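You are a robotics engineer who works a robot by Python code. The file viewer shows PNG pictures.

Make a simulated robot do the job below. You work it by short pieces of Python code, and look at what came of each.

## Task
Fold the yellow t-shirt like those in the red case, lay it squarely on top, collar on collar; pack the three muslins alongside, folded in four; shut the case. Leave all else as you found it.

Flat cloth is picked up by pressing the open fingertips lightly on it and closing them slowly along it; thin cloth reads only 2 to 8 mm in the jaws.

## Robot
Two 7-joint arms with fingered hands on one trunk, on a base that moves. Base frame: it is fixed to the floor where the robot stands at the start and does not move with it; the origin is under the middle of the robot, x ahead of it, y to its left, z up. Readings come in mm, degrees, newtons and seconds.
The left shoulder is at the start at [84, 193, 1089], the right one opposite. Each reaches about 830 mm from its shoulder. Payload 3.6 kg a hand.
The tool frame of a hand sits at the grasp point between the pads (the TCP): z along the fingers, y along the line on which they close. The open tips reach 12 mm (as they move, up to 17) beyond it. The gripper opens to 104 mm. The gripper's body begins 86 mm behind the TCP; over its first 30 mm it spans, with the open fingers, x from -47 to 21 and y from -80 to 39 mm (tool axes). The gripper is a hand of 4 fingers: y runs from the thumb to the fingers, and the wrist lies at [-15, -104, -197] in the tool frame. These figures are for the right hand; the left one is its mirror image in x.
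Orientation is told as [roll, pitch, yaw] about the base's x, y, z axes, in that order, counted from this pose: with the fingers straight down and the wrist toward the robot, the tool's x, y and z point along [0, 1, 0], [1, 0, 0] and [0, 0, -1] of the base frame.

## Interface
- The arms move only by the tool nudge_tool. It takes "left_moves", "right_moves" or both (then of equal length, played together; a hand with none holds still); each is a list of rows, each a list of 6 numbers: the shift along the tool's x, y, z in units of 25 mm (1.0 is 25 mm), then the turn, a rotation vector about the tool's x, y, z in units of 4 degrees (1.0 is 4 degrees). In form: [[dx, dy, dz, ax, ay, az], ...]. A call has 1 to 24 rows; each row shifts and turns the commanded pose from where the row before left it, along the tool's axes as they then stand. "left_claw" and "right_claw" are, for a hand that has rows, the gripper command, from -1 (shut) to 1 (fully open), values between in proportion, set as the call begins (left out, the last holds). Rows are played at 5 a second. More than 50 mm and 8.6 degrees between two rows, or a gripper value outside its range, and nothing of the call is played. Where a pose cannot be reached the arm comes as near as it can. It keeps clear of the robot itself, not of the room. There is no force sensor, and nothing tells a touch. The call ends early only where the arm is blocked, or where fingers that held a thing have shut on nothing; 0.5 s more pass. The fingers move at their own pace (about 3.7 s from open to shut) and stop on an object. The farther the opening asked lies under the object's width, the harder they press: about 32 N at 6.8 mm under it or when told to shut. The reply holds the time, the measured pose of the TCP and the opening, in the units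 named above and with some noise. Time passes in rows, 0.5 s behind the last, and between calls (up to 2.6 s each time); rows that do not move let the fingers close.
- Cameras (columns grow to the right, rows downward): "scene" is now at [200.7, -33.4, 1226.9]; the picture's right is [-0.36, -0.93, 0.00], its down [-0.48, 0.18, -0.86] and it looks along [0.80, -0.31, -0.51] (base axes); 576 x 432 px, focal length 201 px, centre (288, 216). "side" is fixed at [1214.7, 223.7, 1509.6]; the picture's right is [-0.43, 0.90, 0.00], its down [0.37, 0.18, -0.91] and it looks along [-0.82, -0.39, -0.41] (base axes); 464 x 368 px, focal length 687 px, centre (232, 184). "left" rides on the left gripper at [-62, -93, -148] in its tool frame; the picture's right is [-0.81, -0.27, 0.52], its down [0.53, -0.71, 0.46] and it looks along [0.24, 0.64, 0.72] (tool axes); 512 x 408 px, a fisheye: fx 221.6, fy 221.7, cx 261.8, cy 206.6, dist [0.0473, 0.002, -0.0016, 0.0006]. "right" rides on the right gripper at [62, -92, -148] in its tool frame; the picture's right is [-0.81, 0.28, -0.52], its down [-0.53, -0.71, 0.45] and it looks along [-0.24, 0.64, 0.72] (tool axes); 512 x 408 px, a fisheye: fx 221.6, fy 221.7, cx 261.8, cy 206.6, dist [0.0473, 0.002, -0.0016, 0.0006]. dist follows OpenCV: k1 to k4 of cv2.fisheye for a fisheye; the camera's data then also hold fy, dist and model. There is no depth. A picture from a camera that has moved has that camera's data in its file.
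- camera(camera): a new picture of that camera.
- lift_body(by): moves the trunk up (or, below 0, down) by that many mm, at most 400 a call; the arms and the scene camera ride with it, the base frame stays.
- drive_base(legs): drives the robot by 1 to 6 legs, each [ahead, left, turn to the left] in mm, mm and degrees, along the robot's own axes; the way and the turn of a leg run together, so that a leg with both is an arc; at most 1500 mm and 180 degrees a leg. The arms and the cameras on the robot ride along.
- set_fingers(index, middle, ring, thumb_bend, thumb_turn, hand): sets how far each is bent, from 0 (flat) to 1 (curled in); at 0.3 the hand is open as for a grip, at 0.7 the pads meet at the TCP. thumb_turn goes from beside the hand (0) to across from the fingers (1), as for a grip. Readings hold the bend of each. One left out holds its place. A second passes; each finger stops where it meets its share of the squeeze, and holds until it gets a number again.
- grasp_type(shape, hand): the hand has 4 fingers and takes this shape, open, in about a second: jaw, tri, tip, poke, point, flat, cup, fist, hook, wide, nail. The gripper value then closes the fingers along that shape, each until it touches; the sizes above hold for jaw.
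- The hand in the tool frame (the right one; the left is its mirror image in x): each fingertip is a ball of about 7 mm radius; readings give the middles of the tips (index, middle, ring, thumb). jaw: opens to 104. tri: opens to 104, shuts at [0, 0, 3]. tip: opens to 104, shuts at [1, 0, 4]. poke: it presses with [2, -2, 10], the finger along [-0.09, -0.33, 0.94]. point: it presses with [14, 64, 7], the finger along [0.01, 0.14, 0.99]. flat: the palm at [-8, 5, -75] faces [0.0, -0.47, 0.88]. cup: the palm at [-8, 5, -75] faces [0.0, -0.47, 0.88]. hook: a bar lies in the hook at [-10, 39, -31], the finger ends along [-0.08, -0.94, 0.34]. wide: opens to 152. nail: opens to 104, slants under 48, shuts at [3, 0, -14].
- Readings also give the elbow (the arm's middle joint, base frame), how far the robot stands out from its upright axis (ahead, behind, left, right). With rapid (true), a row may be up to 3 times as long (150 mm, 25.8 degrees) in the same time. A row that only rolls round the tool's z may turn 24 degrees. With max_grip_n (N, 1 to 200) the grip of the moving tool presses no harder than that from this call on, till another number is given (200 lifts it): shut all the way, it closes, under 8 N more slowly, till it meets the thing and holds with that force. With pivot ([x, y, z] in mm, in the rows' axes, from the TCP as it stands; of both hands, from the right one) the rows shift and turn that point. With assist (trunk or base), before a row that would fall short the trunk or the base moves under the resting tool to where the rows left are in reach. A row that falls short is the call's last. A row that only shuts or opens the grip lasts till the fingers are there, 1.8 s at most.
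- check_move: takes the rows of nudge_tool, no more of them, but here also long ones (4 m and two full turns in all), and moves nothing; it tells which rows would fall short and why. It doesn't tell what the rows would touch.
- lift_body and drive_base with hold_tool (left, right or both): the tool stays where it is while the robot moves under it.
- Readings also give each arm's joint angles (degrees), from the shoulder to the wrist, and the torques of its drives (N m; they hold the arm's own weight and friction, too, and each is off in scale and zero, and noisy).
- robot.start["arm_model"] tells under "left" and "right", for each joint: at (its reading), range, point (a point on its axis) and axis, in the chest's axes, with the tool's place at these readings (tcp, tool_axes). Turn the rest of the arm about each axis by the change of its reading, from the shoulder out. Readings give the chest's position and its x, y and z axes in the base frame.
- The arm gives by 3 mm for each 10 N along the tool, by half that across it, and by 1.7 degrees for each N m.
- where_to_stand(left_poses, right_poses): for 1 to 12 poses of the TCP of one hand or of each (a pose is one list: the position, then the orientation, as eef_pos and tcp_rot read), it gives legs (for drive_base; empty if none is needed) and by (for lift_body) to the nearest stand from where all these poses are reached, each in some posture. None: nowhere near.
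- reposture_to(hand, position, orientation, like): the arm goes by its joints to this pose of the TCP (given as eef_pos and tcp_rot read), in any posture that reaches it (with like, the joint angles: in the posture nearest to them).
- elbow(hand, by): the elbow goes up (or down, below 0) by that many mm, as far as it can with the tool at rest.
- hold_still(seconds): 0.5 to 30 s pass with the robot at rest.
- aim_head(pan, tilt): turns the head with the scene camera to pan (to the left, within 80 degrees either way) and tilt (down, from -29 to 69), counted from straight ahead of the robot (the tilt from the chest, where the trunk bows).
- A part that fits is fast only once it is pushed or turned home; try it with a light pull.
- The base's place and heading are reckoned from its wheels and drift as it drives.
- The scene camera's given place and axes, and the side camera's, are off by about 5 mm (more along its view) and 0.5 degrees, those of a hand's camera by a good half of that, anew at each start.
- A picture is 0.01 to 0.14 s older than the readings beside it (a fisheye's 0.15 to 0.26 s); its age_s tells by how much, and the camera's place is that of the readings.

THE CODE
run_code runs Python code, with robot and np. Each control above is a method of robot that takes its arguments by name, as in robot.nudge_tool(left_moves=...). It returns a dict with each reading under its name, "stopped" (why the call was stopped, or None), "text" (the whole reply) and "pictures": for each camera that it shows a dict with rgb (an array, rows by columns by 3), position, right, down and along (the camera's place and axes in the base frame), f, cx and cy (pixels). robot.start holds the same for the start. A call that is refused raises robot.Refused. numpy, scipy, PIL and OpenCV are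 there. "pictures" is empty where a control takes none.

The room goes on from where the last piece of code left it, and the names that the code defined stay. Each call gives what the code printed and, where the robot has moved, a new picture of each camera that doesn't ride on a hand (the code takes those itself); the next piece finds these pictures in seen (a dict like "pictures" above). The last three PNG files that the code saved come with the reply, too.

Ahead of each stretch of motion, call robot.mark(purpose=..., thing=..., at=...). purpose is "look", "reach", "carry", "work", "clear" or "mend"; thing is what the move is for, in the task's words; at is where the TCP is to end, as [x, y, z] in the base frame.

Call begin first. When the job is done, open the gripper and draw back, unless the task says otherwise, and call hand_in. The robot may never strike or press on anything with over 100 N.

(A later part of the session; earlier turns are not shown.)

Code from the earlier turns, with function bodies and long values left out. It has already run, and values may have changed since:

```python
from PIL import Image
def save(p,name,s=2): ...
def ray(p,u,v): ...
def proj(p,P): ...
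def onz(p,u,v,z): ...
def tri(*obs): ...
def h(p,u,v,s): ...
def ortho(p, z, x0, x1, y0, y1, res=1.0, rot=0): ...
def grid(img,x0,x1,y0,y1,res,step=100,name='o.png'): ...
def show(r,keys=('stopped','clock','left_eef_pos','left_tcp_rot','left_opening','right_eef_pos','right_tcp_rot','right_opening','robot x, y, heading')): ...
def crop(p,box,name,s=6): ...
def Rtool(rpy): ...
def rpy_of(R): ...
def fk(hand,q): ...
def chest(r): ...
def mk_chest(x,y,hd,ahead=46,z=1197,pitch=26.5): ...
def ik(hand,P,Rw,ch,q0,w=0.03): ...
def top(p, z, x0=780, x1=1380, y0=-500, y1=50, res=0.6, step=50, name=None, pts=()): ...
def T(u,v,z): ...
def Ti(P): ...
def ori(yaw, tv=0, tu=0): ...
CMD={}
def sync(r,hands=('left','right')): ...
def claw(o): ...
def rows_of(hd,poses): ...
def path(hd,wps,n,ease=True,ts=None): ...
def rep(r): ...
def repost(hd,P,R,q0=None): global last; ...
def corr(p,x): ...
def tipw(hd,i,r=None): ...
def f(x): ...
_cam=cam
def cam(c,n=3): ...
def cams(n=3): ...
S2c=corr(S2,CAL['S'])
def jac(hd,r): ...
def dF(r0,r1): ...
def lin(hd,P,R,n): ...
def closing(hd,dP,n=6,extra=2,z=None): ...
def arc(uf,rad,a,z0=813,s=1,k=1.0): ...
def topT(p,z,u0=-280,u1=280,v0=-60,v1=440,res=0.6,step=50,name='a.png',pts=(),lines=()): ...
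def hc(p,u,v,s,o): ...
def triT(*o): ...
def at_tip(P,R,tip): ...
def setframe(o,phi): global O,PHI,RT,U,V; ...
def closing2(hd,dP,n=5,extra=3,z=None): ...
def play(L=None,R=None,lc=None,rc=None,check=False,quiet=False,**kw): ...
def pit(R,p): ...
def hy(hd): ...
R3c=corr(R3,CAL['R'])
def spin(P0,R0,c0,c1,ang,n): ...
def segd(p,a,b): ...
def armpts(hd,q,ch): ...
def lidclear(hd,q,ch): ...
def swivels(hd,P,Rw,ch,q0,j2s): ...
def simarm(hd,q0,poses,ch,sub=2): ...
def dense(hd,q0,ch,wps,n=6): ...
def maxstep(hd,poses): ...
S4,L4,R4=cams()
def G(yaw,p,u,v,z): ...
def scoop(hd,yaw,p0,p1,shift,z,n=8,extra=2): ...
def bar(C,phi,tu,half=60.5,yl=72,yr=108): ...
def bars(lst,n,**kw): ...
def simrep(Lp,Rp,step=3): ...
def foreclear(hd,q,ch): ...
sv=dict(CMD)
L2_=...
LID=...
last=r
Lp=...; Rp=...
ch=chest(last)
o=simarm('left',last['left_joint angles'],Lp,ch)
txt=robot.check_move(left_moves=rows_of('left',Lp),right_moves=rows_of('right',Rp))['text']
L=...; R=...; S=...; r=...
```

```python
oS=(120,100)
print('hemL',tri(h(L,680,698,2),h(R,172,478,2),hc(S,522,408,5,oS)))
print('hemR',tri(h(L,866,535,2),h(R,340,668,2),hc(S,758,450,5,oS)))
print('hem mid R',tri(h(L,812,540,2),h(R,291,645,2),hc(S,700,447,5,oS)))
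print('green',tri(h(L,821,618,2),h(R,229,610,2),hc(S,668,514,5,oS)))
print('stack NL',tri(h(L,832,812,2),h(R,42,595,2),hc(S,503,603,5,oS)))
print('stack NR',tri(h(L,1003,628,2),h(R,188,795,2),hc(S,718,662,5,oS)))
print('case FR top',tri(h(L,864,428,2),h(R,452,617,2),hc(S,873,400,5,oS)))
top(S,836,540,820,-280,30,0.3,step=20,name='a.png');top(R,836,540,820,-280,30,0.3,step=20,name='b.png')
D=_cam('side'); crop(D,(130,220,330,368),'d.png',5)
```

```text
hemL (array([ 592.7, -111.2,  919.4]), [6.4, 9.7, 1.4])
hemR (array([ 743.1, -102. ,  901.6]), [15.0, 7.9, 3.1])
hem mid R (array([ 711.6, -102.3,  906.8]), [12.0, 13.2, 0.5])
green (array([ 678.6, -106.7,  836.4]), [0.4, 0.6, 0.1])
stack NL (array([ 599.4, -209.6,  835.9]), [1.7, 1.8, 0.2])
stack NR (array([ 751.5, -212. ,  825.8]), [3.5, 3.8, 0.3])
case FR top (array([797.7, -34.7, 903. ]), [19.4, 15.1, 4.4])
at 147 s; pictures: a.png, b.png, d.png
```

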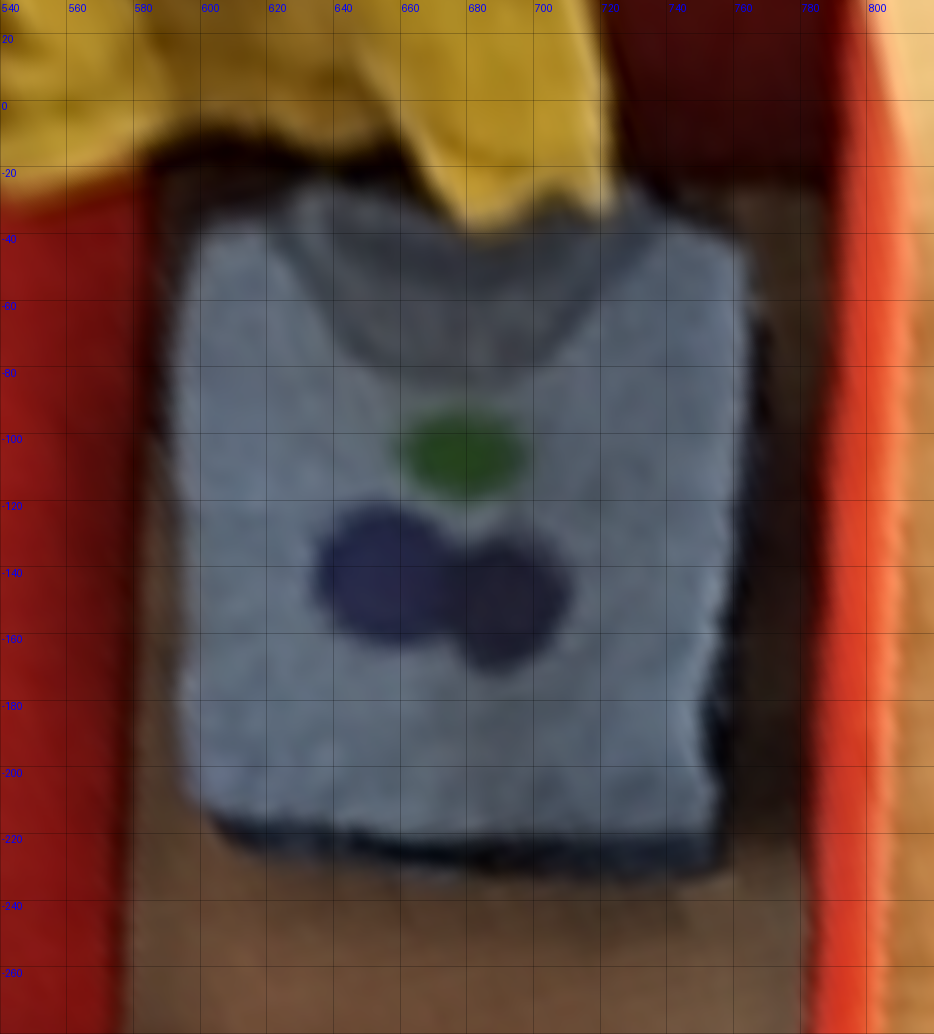

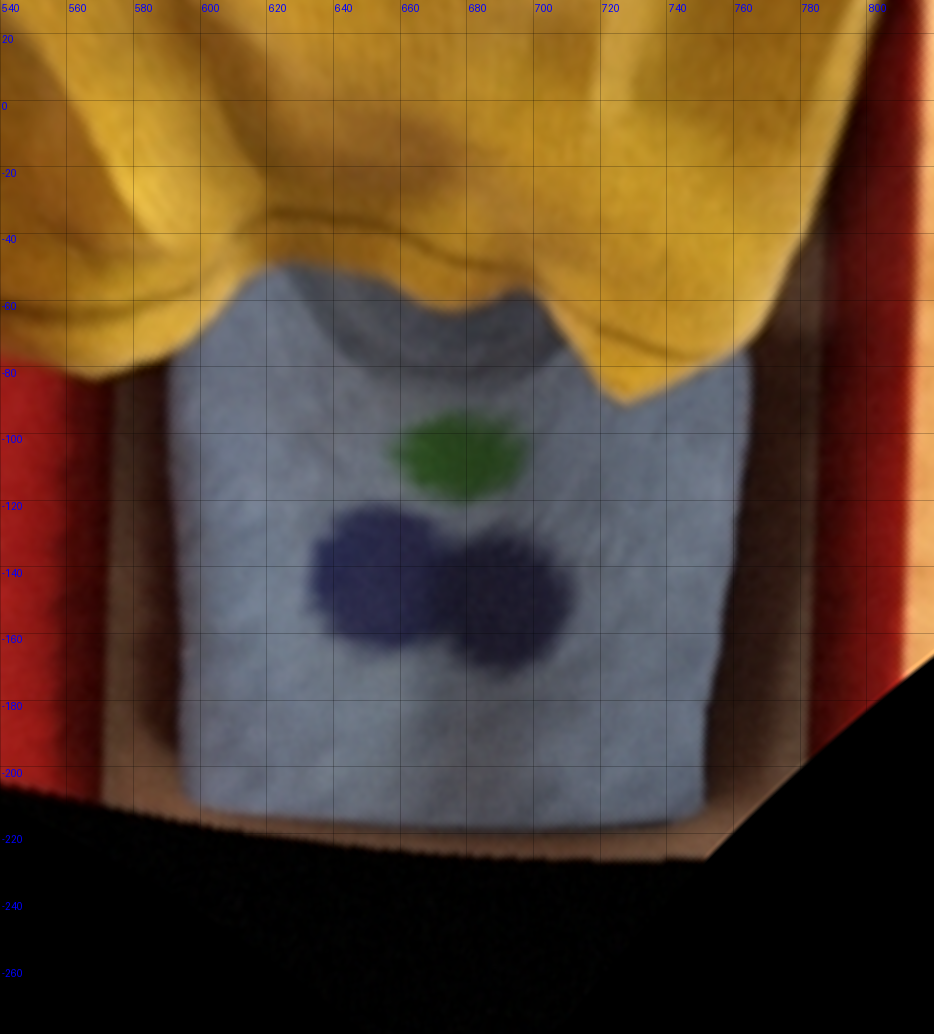

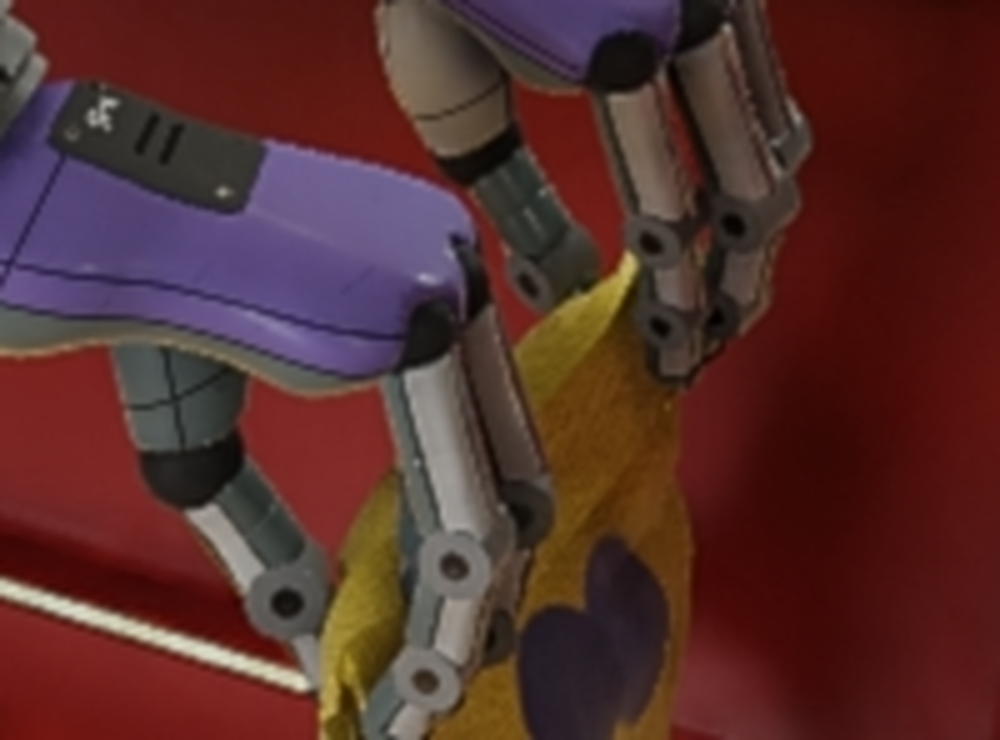

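```python
sync(last)
Lp,Rp=bars([([680,-5,1050],-2,20),([680,5,1010],-2,22),([680,-2,980],-2,22),([679,-62,974],-2,22)],12,yl=80,yr=115)
ch=chest(last); o=simarm('left',last['left_joint angles'],Lp,ch); print([foreclear('left',y[0],ch) for y in o[::2]],maxstep('left',Lp))
txt=robot.check_move(left_moves=rows_of('left',Lp),right_moves=rows_of('right',Rp))['text']; print(txt[:200])
if txt.startswith('every row') and min(foreclear('left',y[0],ch) for y in o)>65:
    r=play(L=Lp,R=Rp)
    S,L,R=cams(); save(L,'l.png');save(R,'r.png');crop(S,(170,100,340,270),'s.png',6)
```

```text
[72, 86, 95, 80, 78, 72] (np.float64(22.676637607595953), np.float64(1.354776048909363))
every row is in reach
left fingertips at the last pose, as now bent (base frame): [[622.0, -51.0, 973.0], [610.0, -51.0, 972.0], [593.0, -54.0, 975.0], [617.0, -71.0, 966.0]]
right fingertips at the l
t=152.1 stopped=None
 left uvz=[-407.9   16.6  973.7] err=[ 1.2  1.  -0.3] ang=0.3 open=0.0 q=[59.1, 30.2, -33.2, 78.0, 46.8, -43.5, -7.3] el=[-401. -438. 1077.]
   tips=[[-1.1, 8.0, 3.5], [10.9, 4.5, 5.5], [26.5, -0.2, 0.3], [-0.9, -13.8, 3.1]] tq=[15.18, 5.05, 6.35, 4.16, -0.54, 0.95, 0.16]
 right uvz=[-287.8   27.8  973.9] err=[ 0.9  0.3 -0.1] ang=0.3 open=0.0 q=[70.8, 4.4, -62.9, 76.0, -1.1, -69.5, 52.2] el=[  65. -188. 1092.]
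   tips=[[5.4, 3.9, 4.7], [-6.2, 3.7, 5.8], [-27.8, -0.2, -0.6], [3.1, -15.7, 4.2]] tq=[14.65, -2.22, 5.68, 4.31, -1.14, -0.06, -0.18] 
 chest [948.5, -642.5, 1272.6] [951.6, -659.2, 104.3]
at 152 s; pictures: scene, side, l.png, r.png, s.png
```

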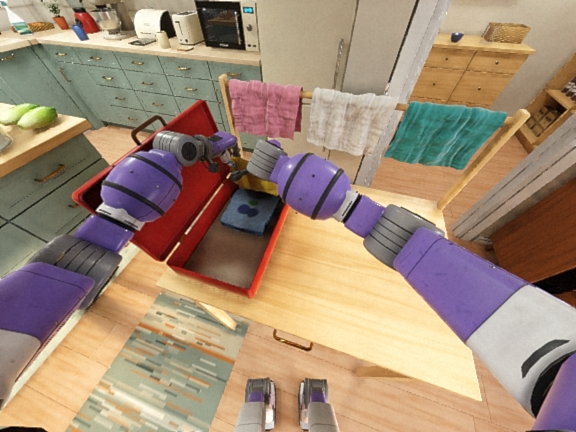

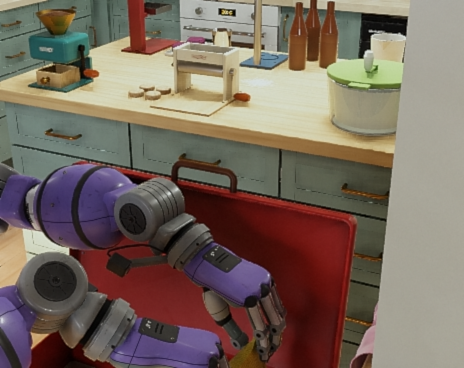

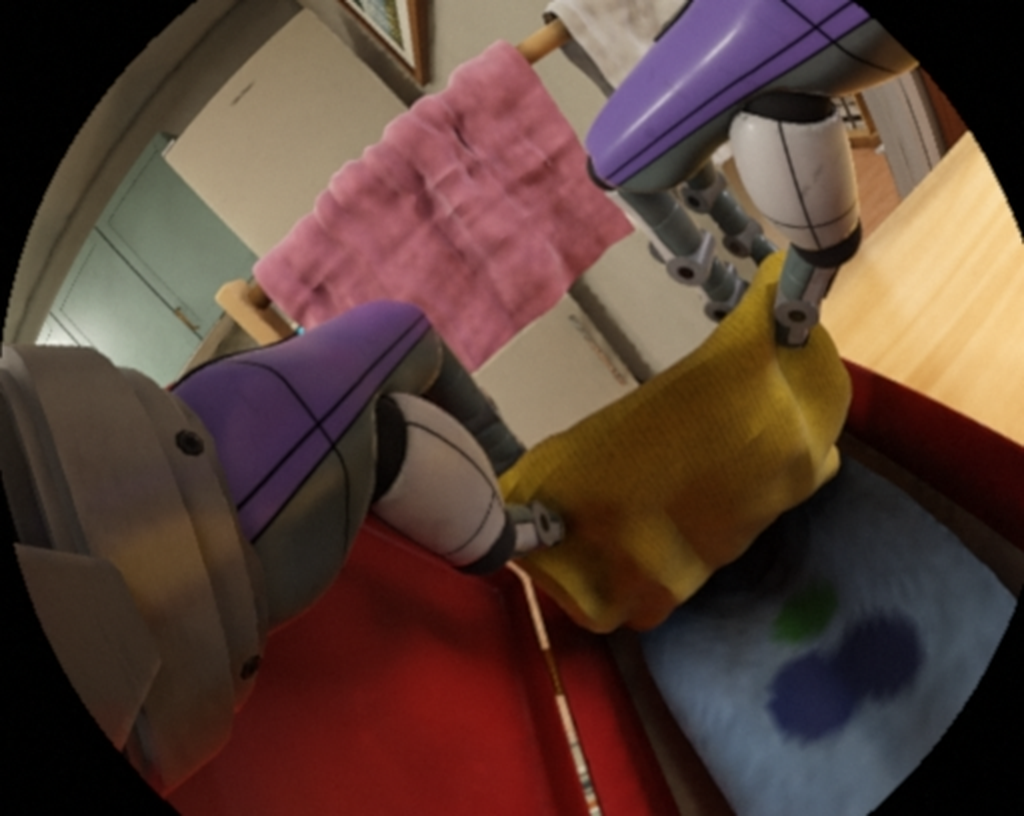

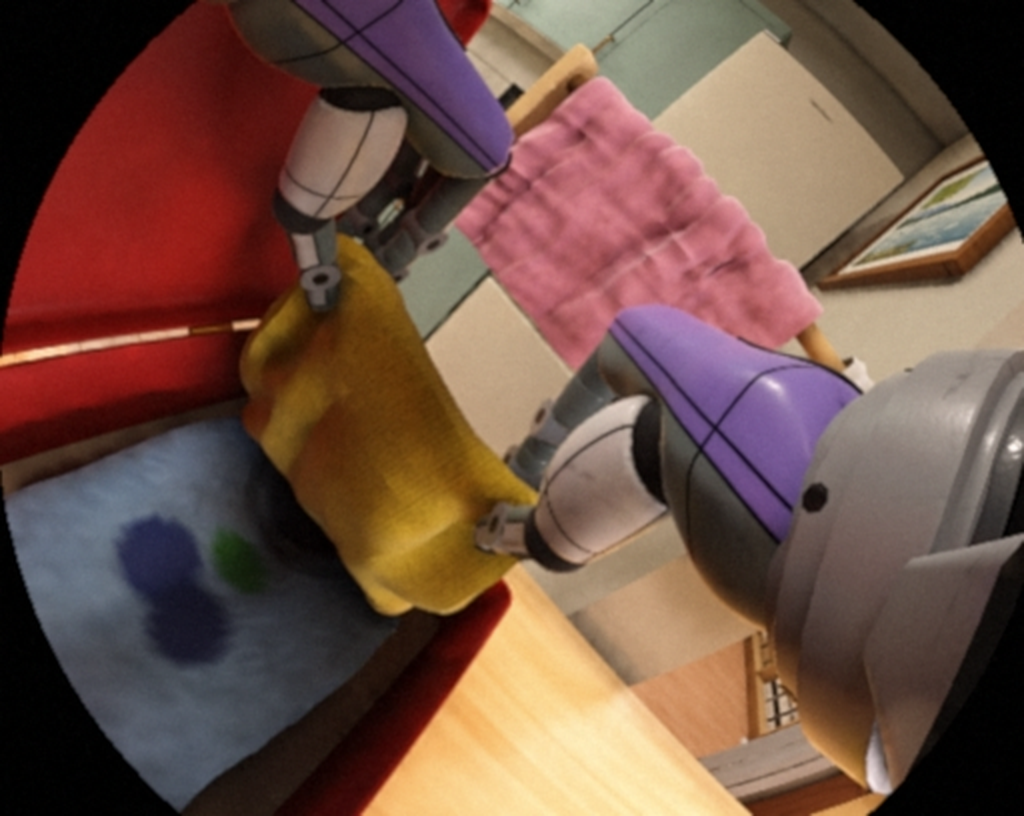

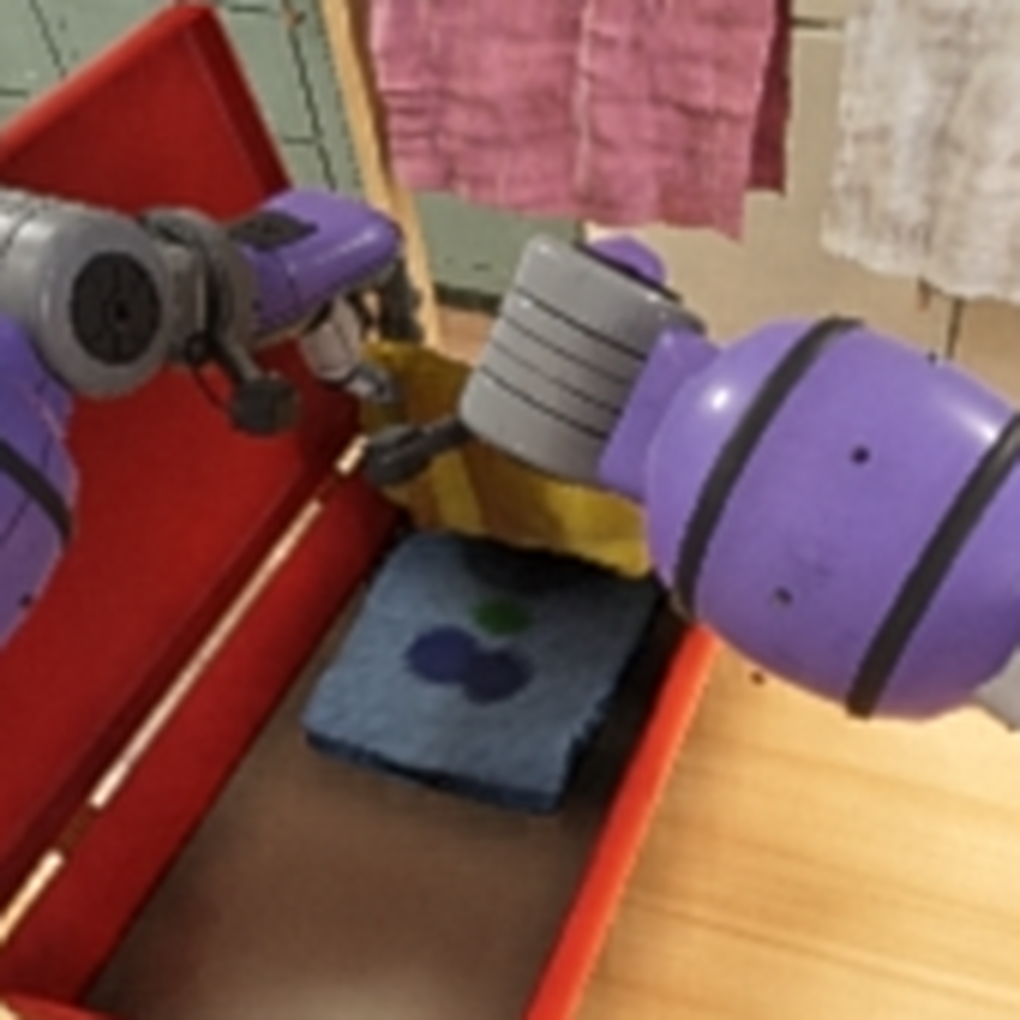

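```python
Lp,Rp=bars([([678,-112,957],-2,22),([677,-158,918],-2,23),([676,-184,872],-2,24)],10,yl=84,yr=116)
ch=chest(last); o=simarm('left',last['left_joint angles'],Lp,ch); print([foreclear('left',y[0],ch) for y in o],armpts('left',o[-1][0],ch))
txt=robot.check_move(left_moves=rows_of('left',Lp),right_moves=rows_of('right',Rp))['text']; print(txt[:200])
if txt.startswith('every row') and min(foreclear('left',y[0],ch) for y in o)>60:
    r=play(L=Lp,R=Rp)
    S,L,R=cams(); save(L,'l.png');save(R,'r.png');crop(S,(170,120,340,290),'s.png',6)
```

```text
[67, 66, 66, 66, 67, 65, 62, 61, 62, 62] [array([ 757.3, -672.7, 1266.7]), array([ 554.2, -642.1, 1030.1]), array([ 583.8, -354.8, 1010.6]), array([ 615.6, -182.1,  872. ])]
every row is in reach
left fingertips at the last pose, as now bent (base frame): [[619.0, -172.0, 871.0], [607.0, -173.0, 870.0], [590.0, -177.0, 872.0], [616.0, -192.0, 863.0]]
right fingertips at t
t=155.1 stopped=None
 left uvz=[-394.6 -105.   872. ] err=[1.4 0.7 0. ] ang=0.1 open=0.0 q=[30.6, 40.2, -27.5, 96.5, 34.2, -29.5, 5.7] el=[-398. -568. 1032.]
   tips=[[-1.1, 8.0, 3.5], [10.9, 4.5, 5.5], [26.5, -0.2, 0.3], [-0.9, -13.8, 3.1]] tq=[8.81, 7.47, 5.98, 3.93, -0.57, 0.8, 0.19]
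 right uvz=[-274.9  -93.5  871.6] err=[ 0.7  0.4 -0.4] ang=0.4 open=0.0 q=[55.8, 5.1, -75.0, 86.0, -19.3, -75.3, 66.5] el=[  90. -241. 1027.]
   tips=[[5.4, 3.9, 4.7], [-6.2, 3.7, 5.8], [-27.7, -0.8, 0.2], [3.1, -15.7, 4.2]] tq=[10.22, -2.9, 4.45, 5.46, -1.0, -0.16, -0.14] 
 chest [948.4, -642.1, 1272.4] [951.6, -659.2, 104.3]
at 155 s; pictures: scene, side, l.png, r.png, s.png
```

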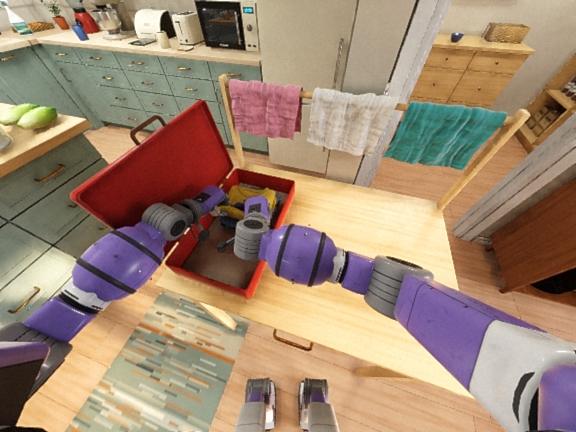

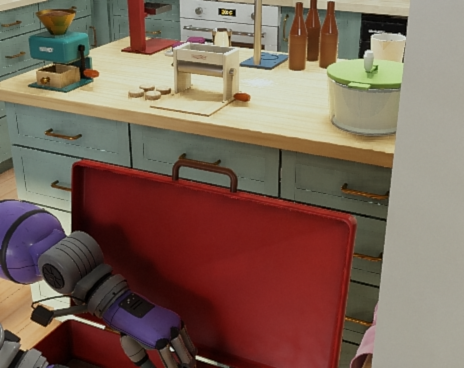

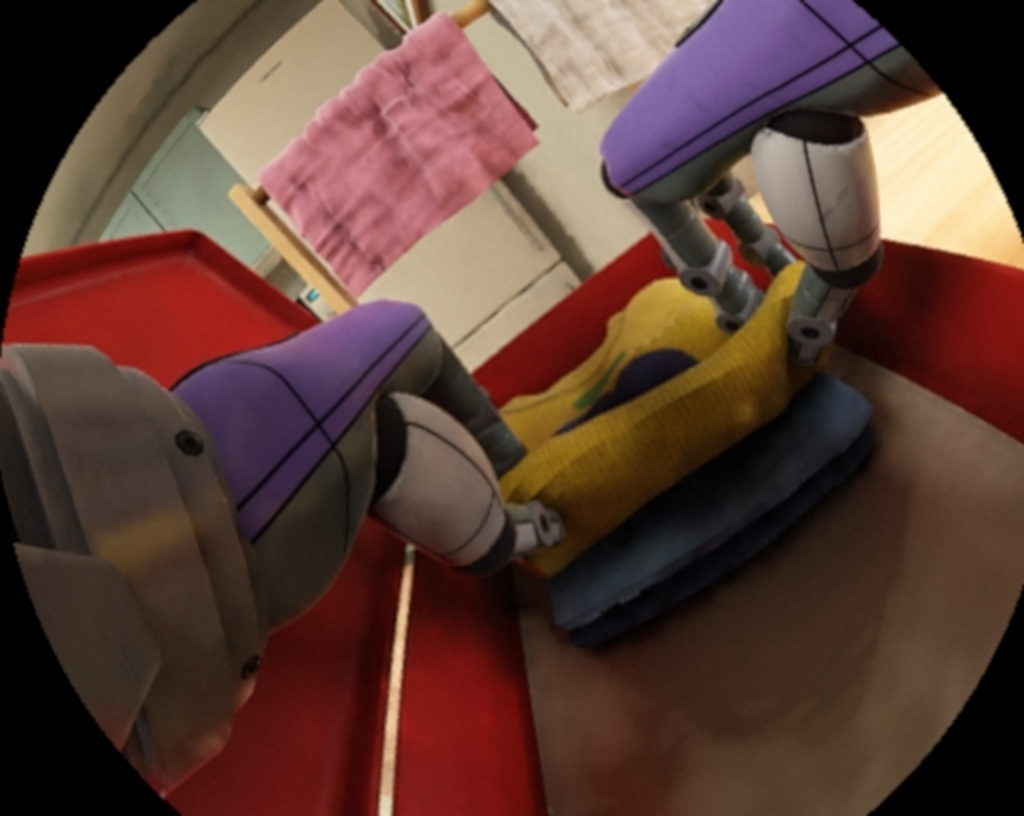

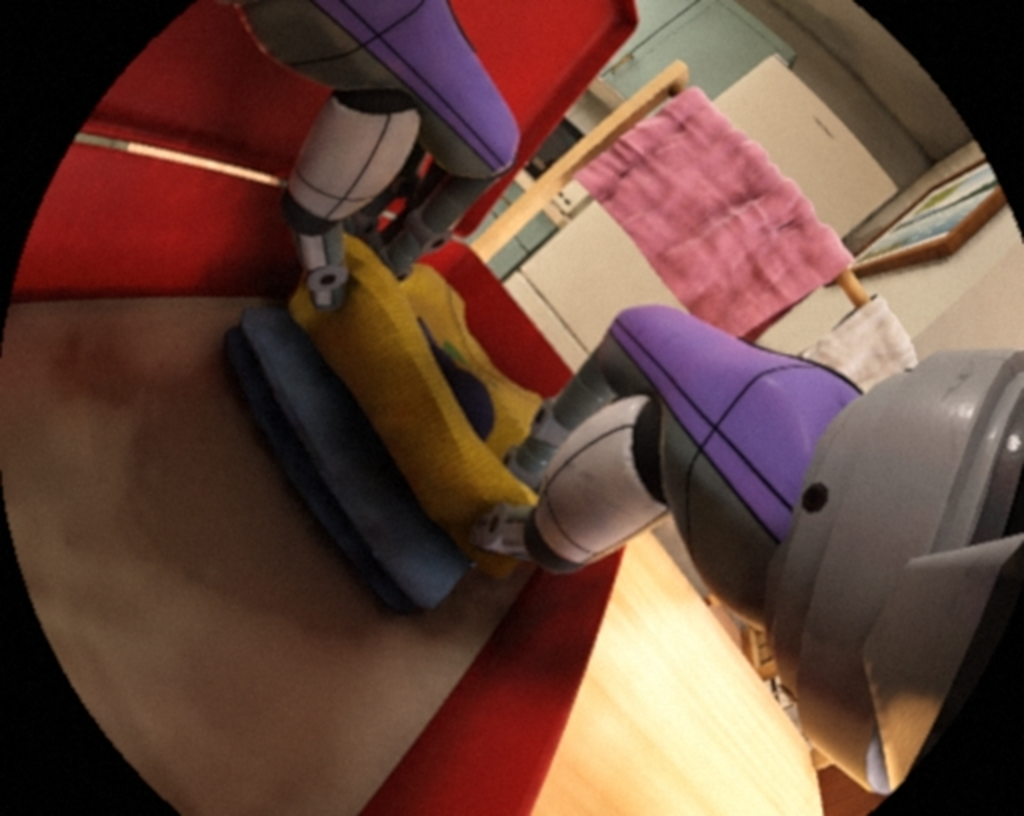

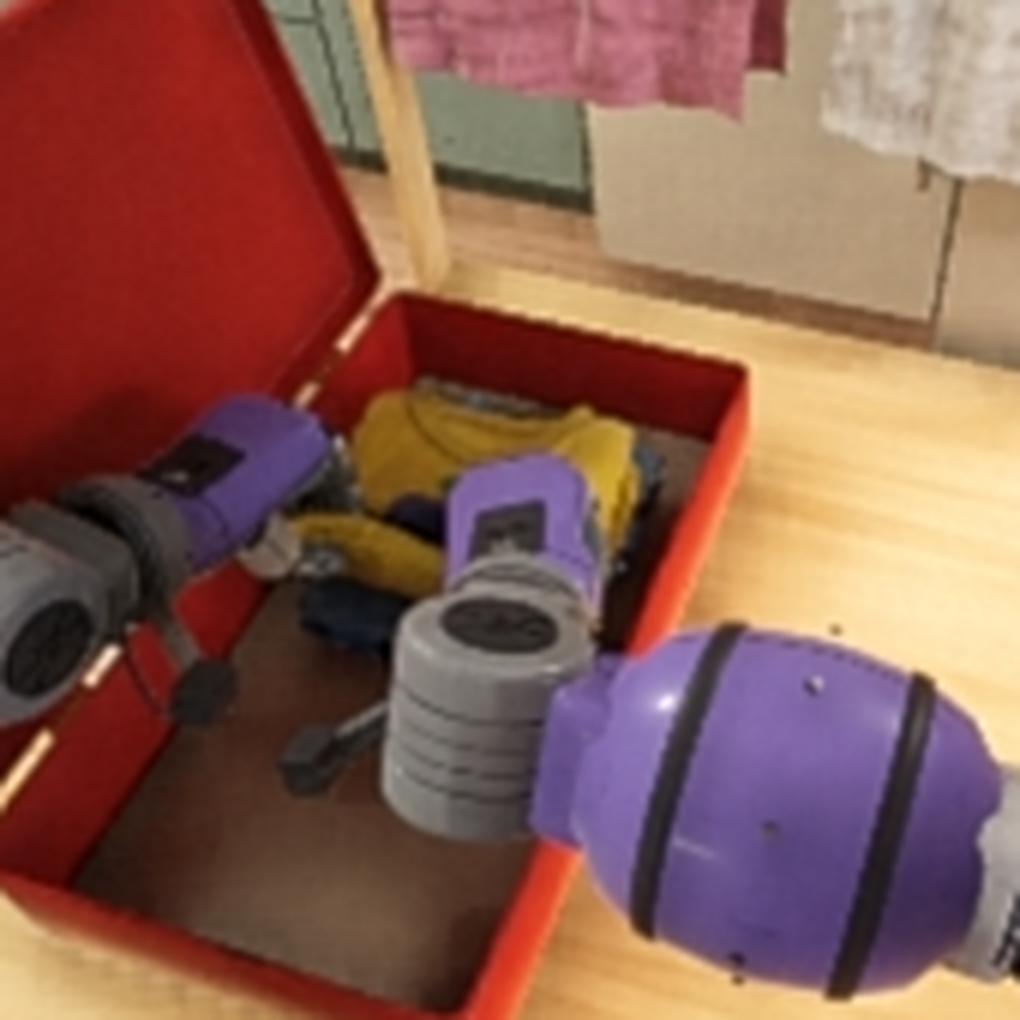

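```python
D2=_cam('side')
W=Image.new('RGB',(928,736));W.paste(Image.blend(Image.fromarray(D['rgb']),Image.fromarray(D2['rgb']),.5).resize((928,736),Image.LANCZOS));W.save('d.png')
top(S,858,520,840,-440,30,0.45,step=20,name='a.png')
crop(S,(40,150,240,330),'s.png',5)
print('stack NL',tri(h(L,562,630,2),h(R,240,315,2)),'NR',tri(h(L,870,405,2),h(R,432,608,2)))
print(onz(S,252,297,800),onz(S,249,298,800))
```

```text
stack NL (array([ 596.9, -216.7,  832.5]), [0.9, 0.8]) NR (array([ 749.8, -219.5,  826.8]), [0.1, 0.1])
[ 785.2 -410.1  800. ] [ 778.1 -414.7  800. ]
at 155 s; pictures: d.png, a.png, s.png
```

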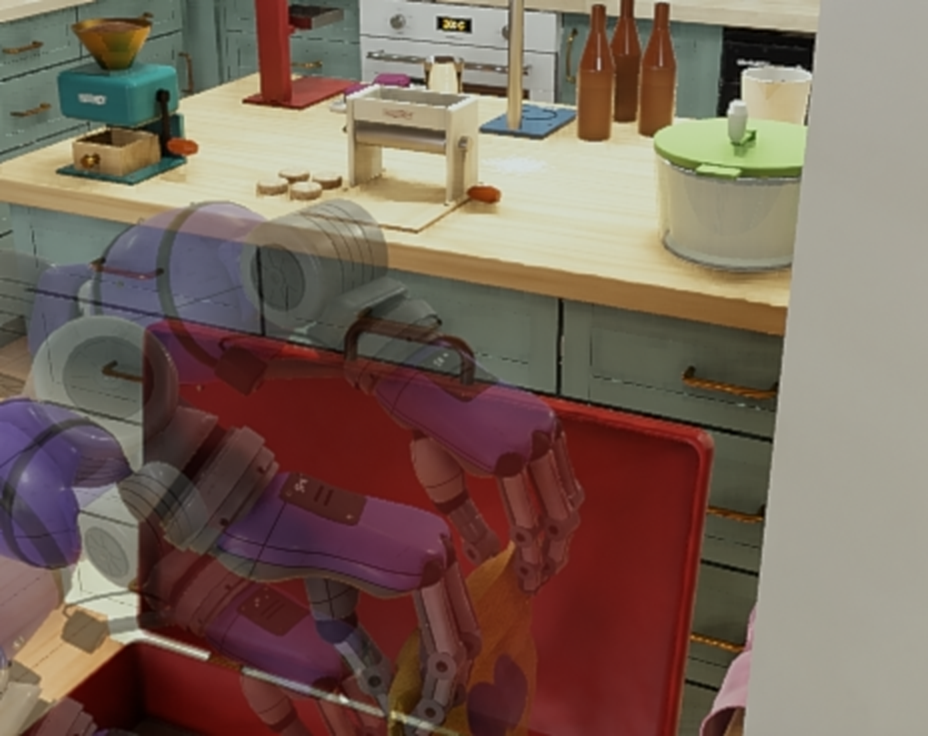

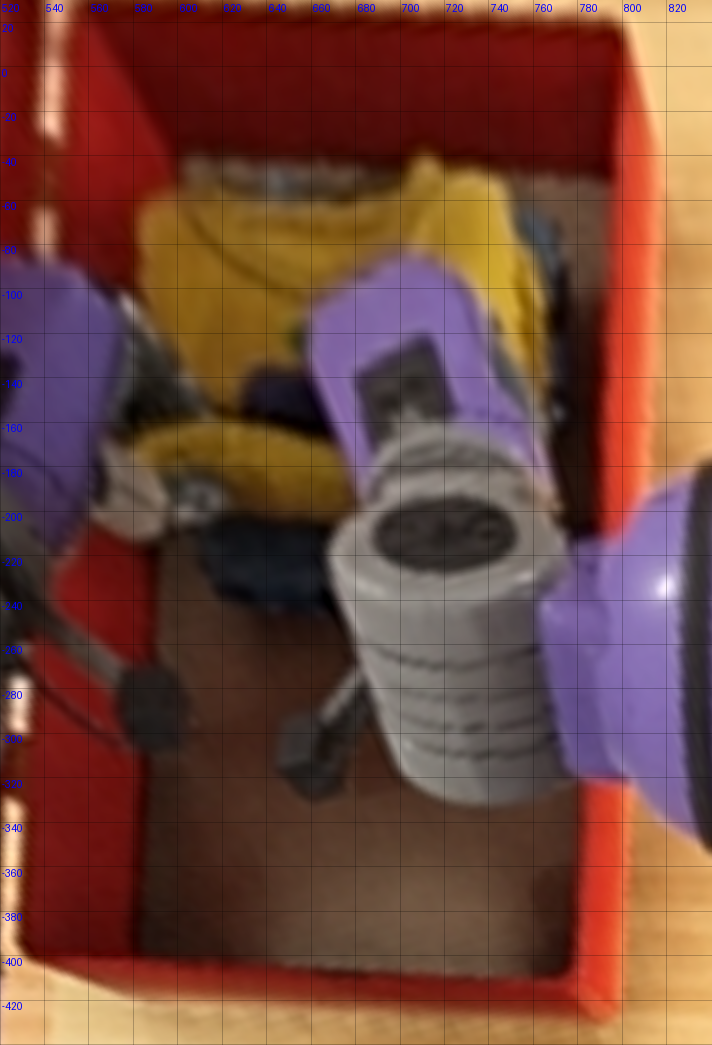

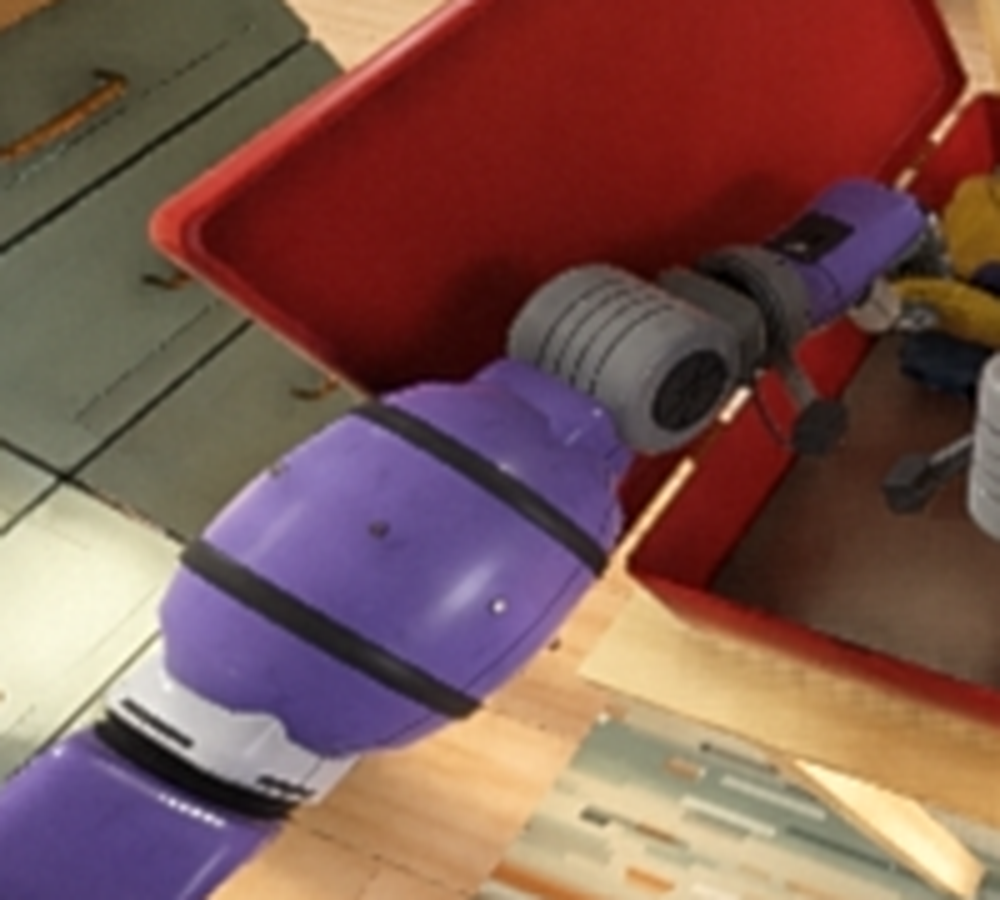

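```python
print(last['text'])
S,Lp,Rp=cams()
save(S,'s.png',2); save(Lp,'l.png',2); save(Rp,'r.png',2)
```

```text
clock: 155.1
left_eef_pos: [617.0, -181.4, 872.0]
left_tcp_rot: [2.7, -23.8, 81.3]
left_opening: 0.0
left_shape: jaw
left_bend: [0.68, 0.7, 0.71, 0.65, 1.0]
left_fingertips: [[-1.1, 8.0, 3.5], [10.9, 4.5, 5.5], [26.5, -0.2, 0.3], [-0.9, -13.8, 3.1]]
left_joint angles: [30.6, 40.2, -27.5, 96.5, 34.2, -29.5, 5.7]
left_joint torques: [8.81, 7.47, 5.98, 3.93, -0.57, 0.8, 0.19]
left_elbow: [552.0, -640.0, 1032.0]
right_eef_pos: [737.2, -185.8, 871.6]
right_tcp_rot: [-11.0, -21.8, 116.0]
right_opening: 0.0
right_shape: jaw
right_bend: [0.68, 0.7, 0.72, 0.66, 1.0]
right_fingertips: [[5.4, 3.9, 4.7], [-6.2, 3.7, 5.8], [-27.7, -0.8, 0.2], [3.1, -15.7, 4.2]]
right_joint angles: [55.8, 5.1, -75.0, 86.0, -19.3, -75.3, 66.5]
right_joint torques: [10.22, -2.9, 4.45, 5.46, -1.0, -0.16, -0.14]
right_elbow: [1079.0, -380.0, 1027.0]
left joints allow a turn about the tool's z of: [20.0, -50.0]
right joints allow a turn about the tool's z of: [40.0, -150.0]
trunk travel left (down, up): [-490.0, 46.0]
robot x, y, heading: [951.6, -659.2, 104.3]
stands out: [580.0, 260.0, 460.0, 260.0]
chest position: [948.4, -642.1, 1272.4]
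chest axes: [[-0.2416, 0.9247, -0.2942], [-0.9675, -0.2528, -0.0001], [-0.0744, 0.2846, 0.9558]]
head pan, tilt: [0.1, 52.0]
at 155 s; pictures: s.png, l.png, r.png
```

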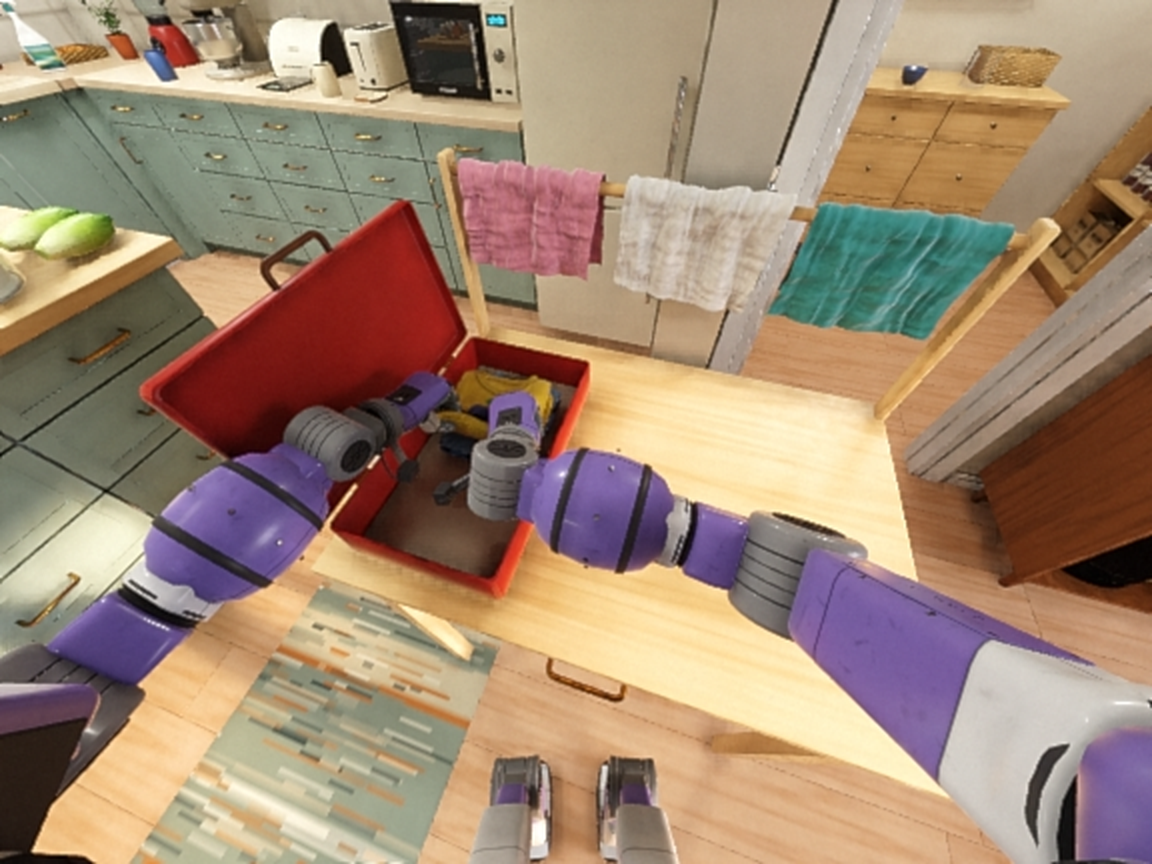

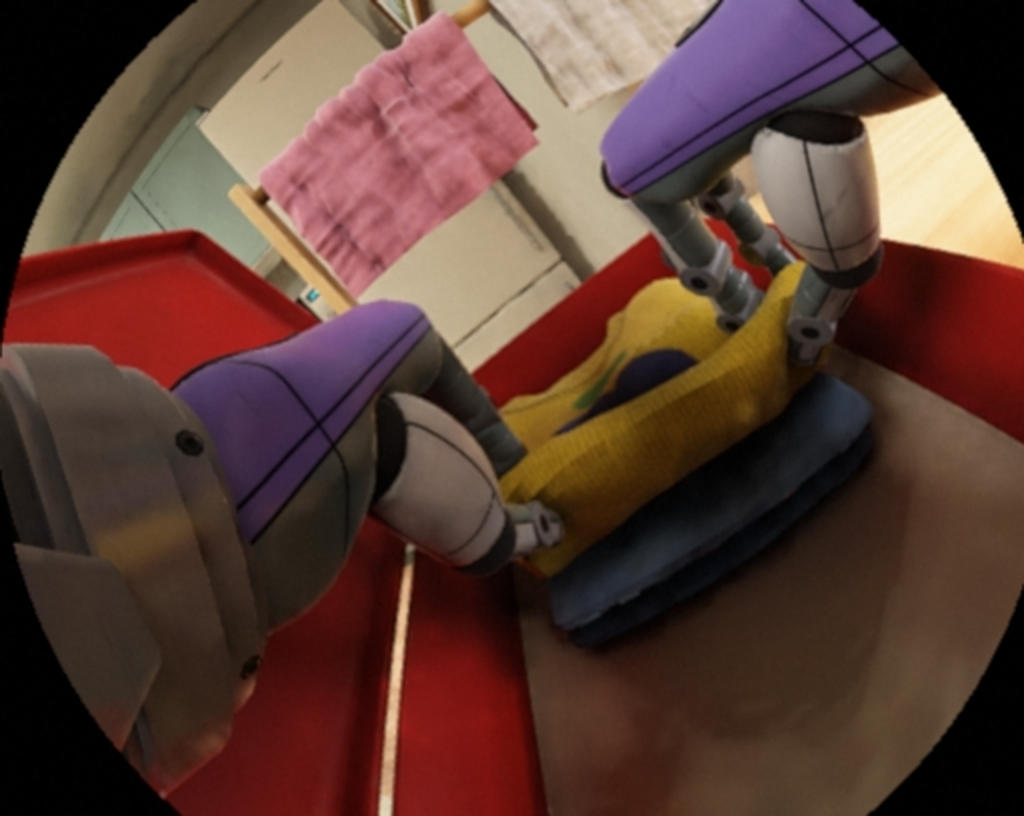

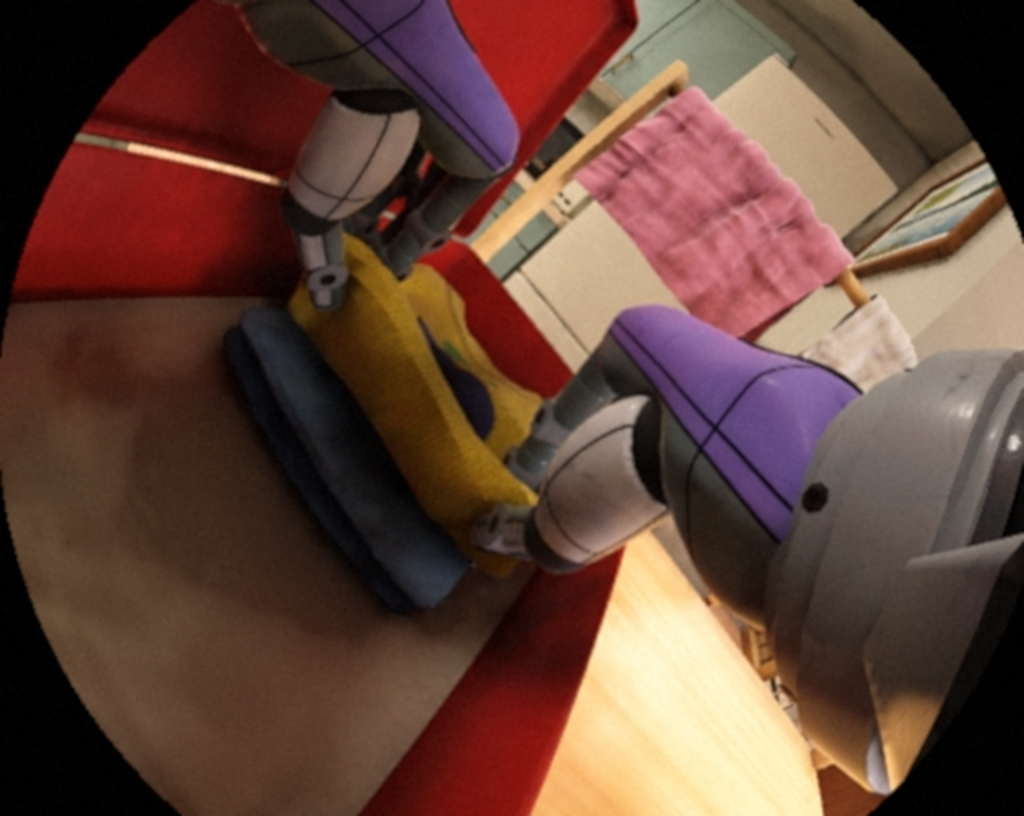

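```python
crop(S,(205,160,305,250),'a.png',10)
top(S,856,540,820,-280,40,0.35,step=20,name='b.png')
sd=_cam('side'); save(sd,'c.png',2)
```

```text
at 155 s; pictures: a.png, b.png, c.png
```

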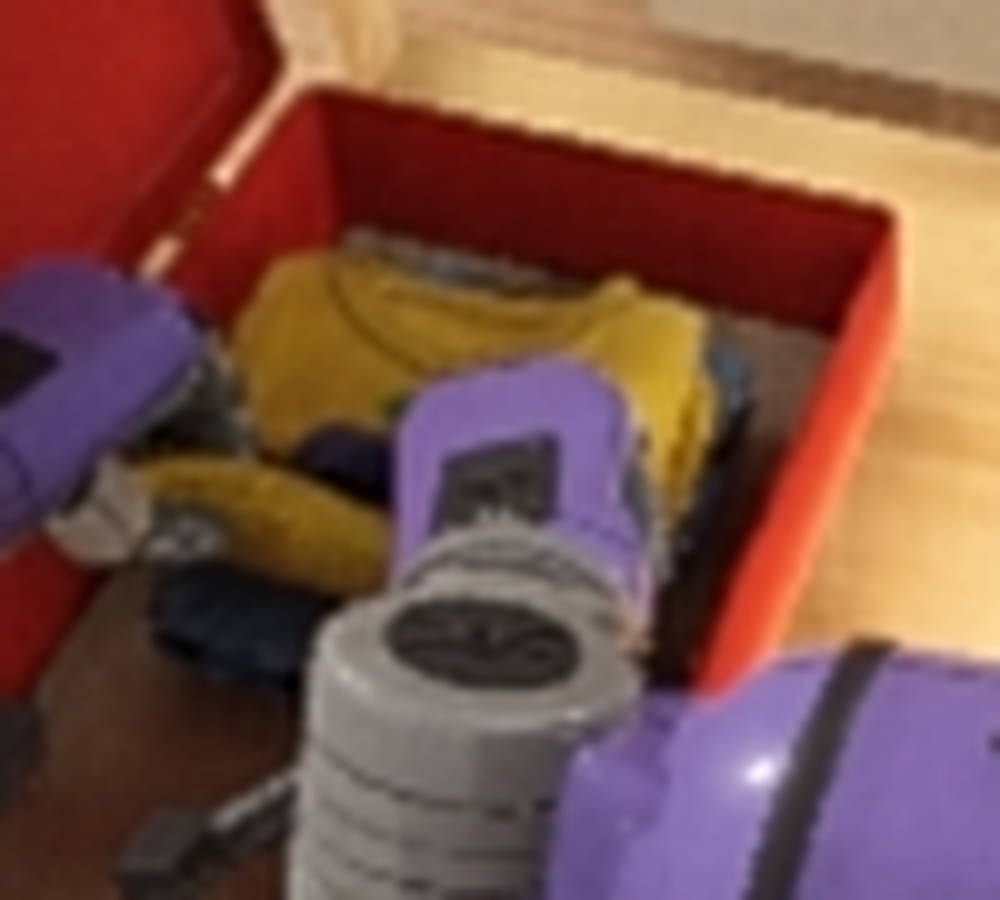

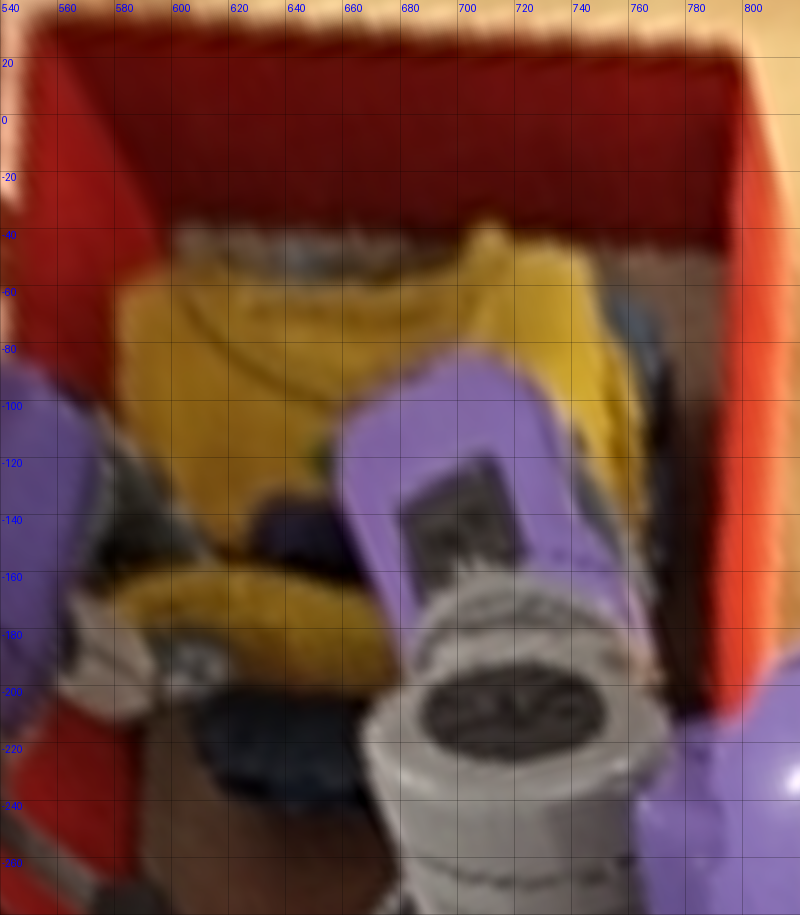

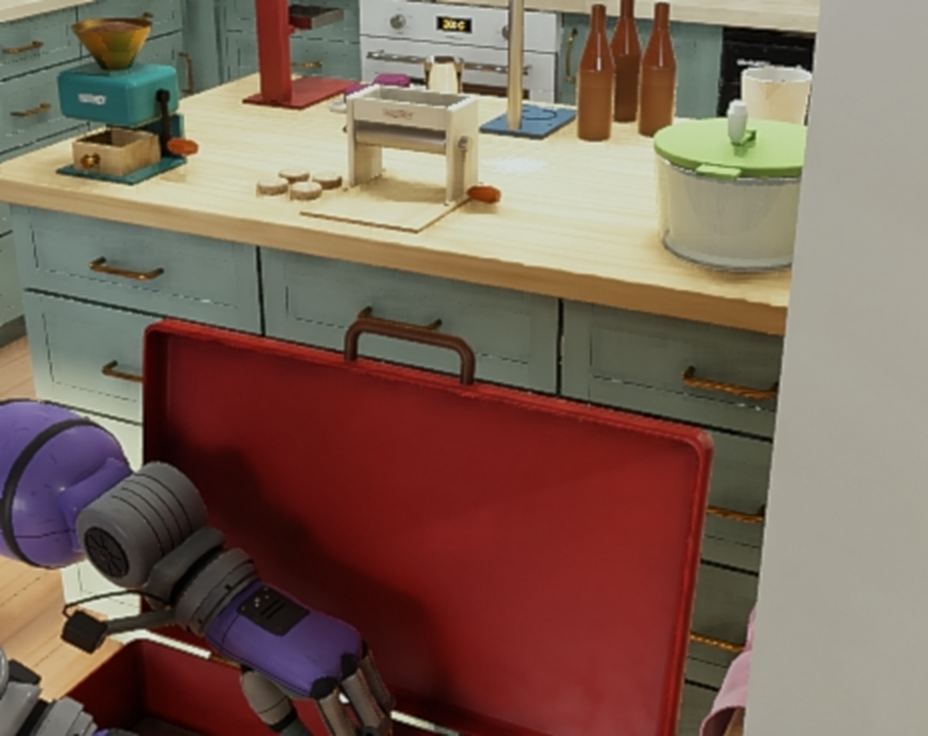

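```python
S,Lp,Rp=cams(6)
def enh(p,g=0.7):
    q=dict(p); q['rgb']=(255*(p['rgb']/255.)**g).astype(np.uint8); return q
crop(enh(Lp),(230,105,450,330),'a.png',5)
crop(enh(Rp),(100,100,310,315),'b.png',5)
crop(enh(S),(205,170,295,240),'c.png',12)
print(S['position'],Lp['position'],Rp['position'])
```

```text
[ 924.1 -543.9 1381.1] [ 662.1 -331.3  966.2] [ 716.8 -345.9  962.9]
at 155 s; pictures: a.png, b.png, c.png
```

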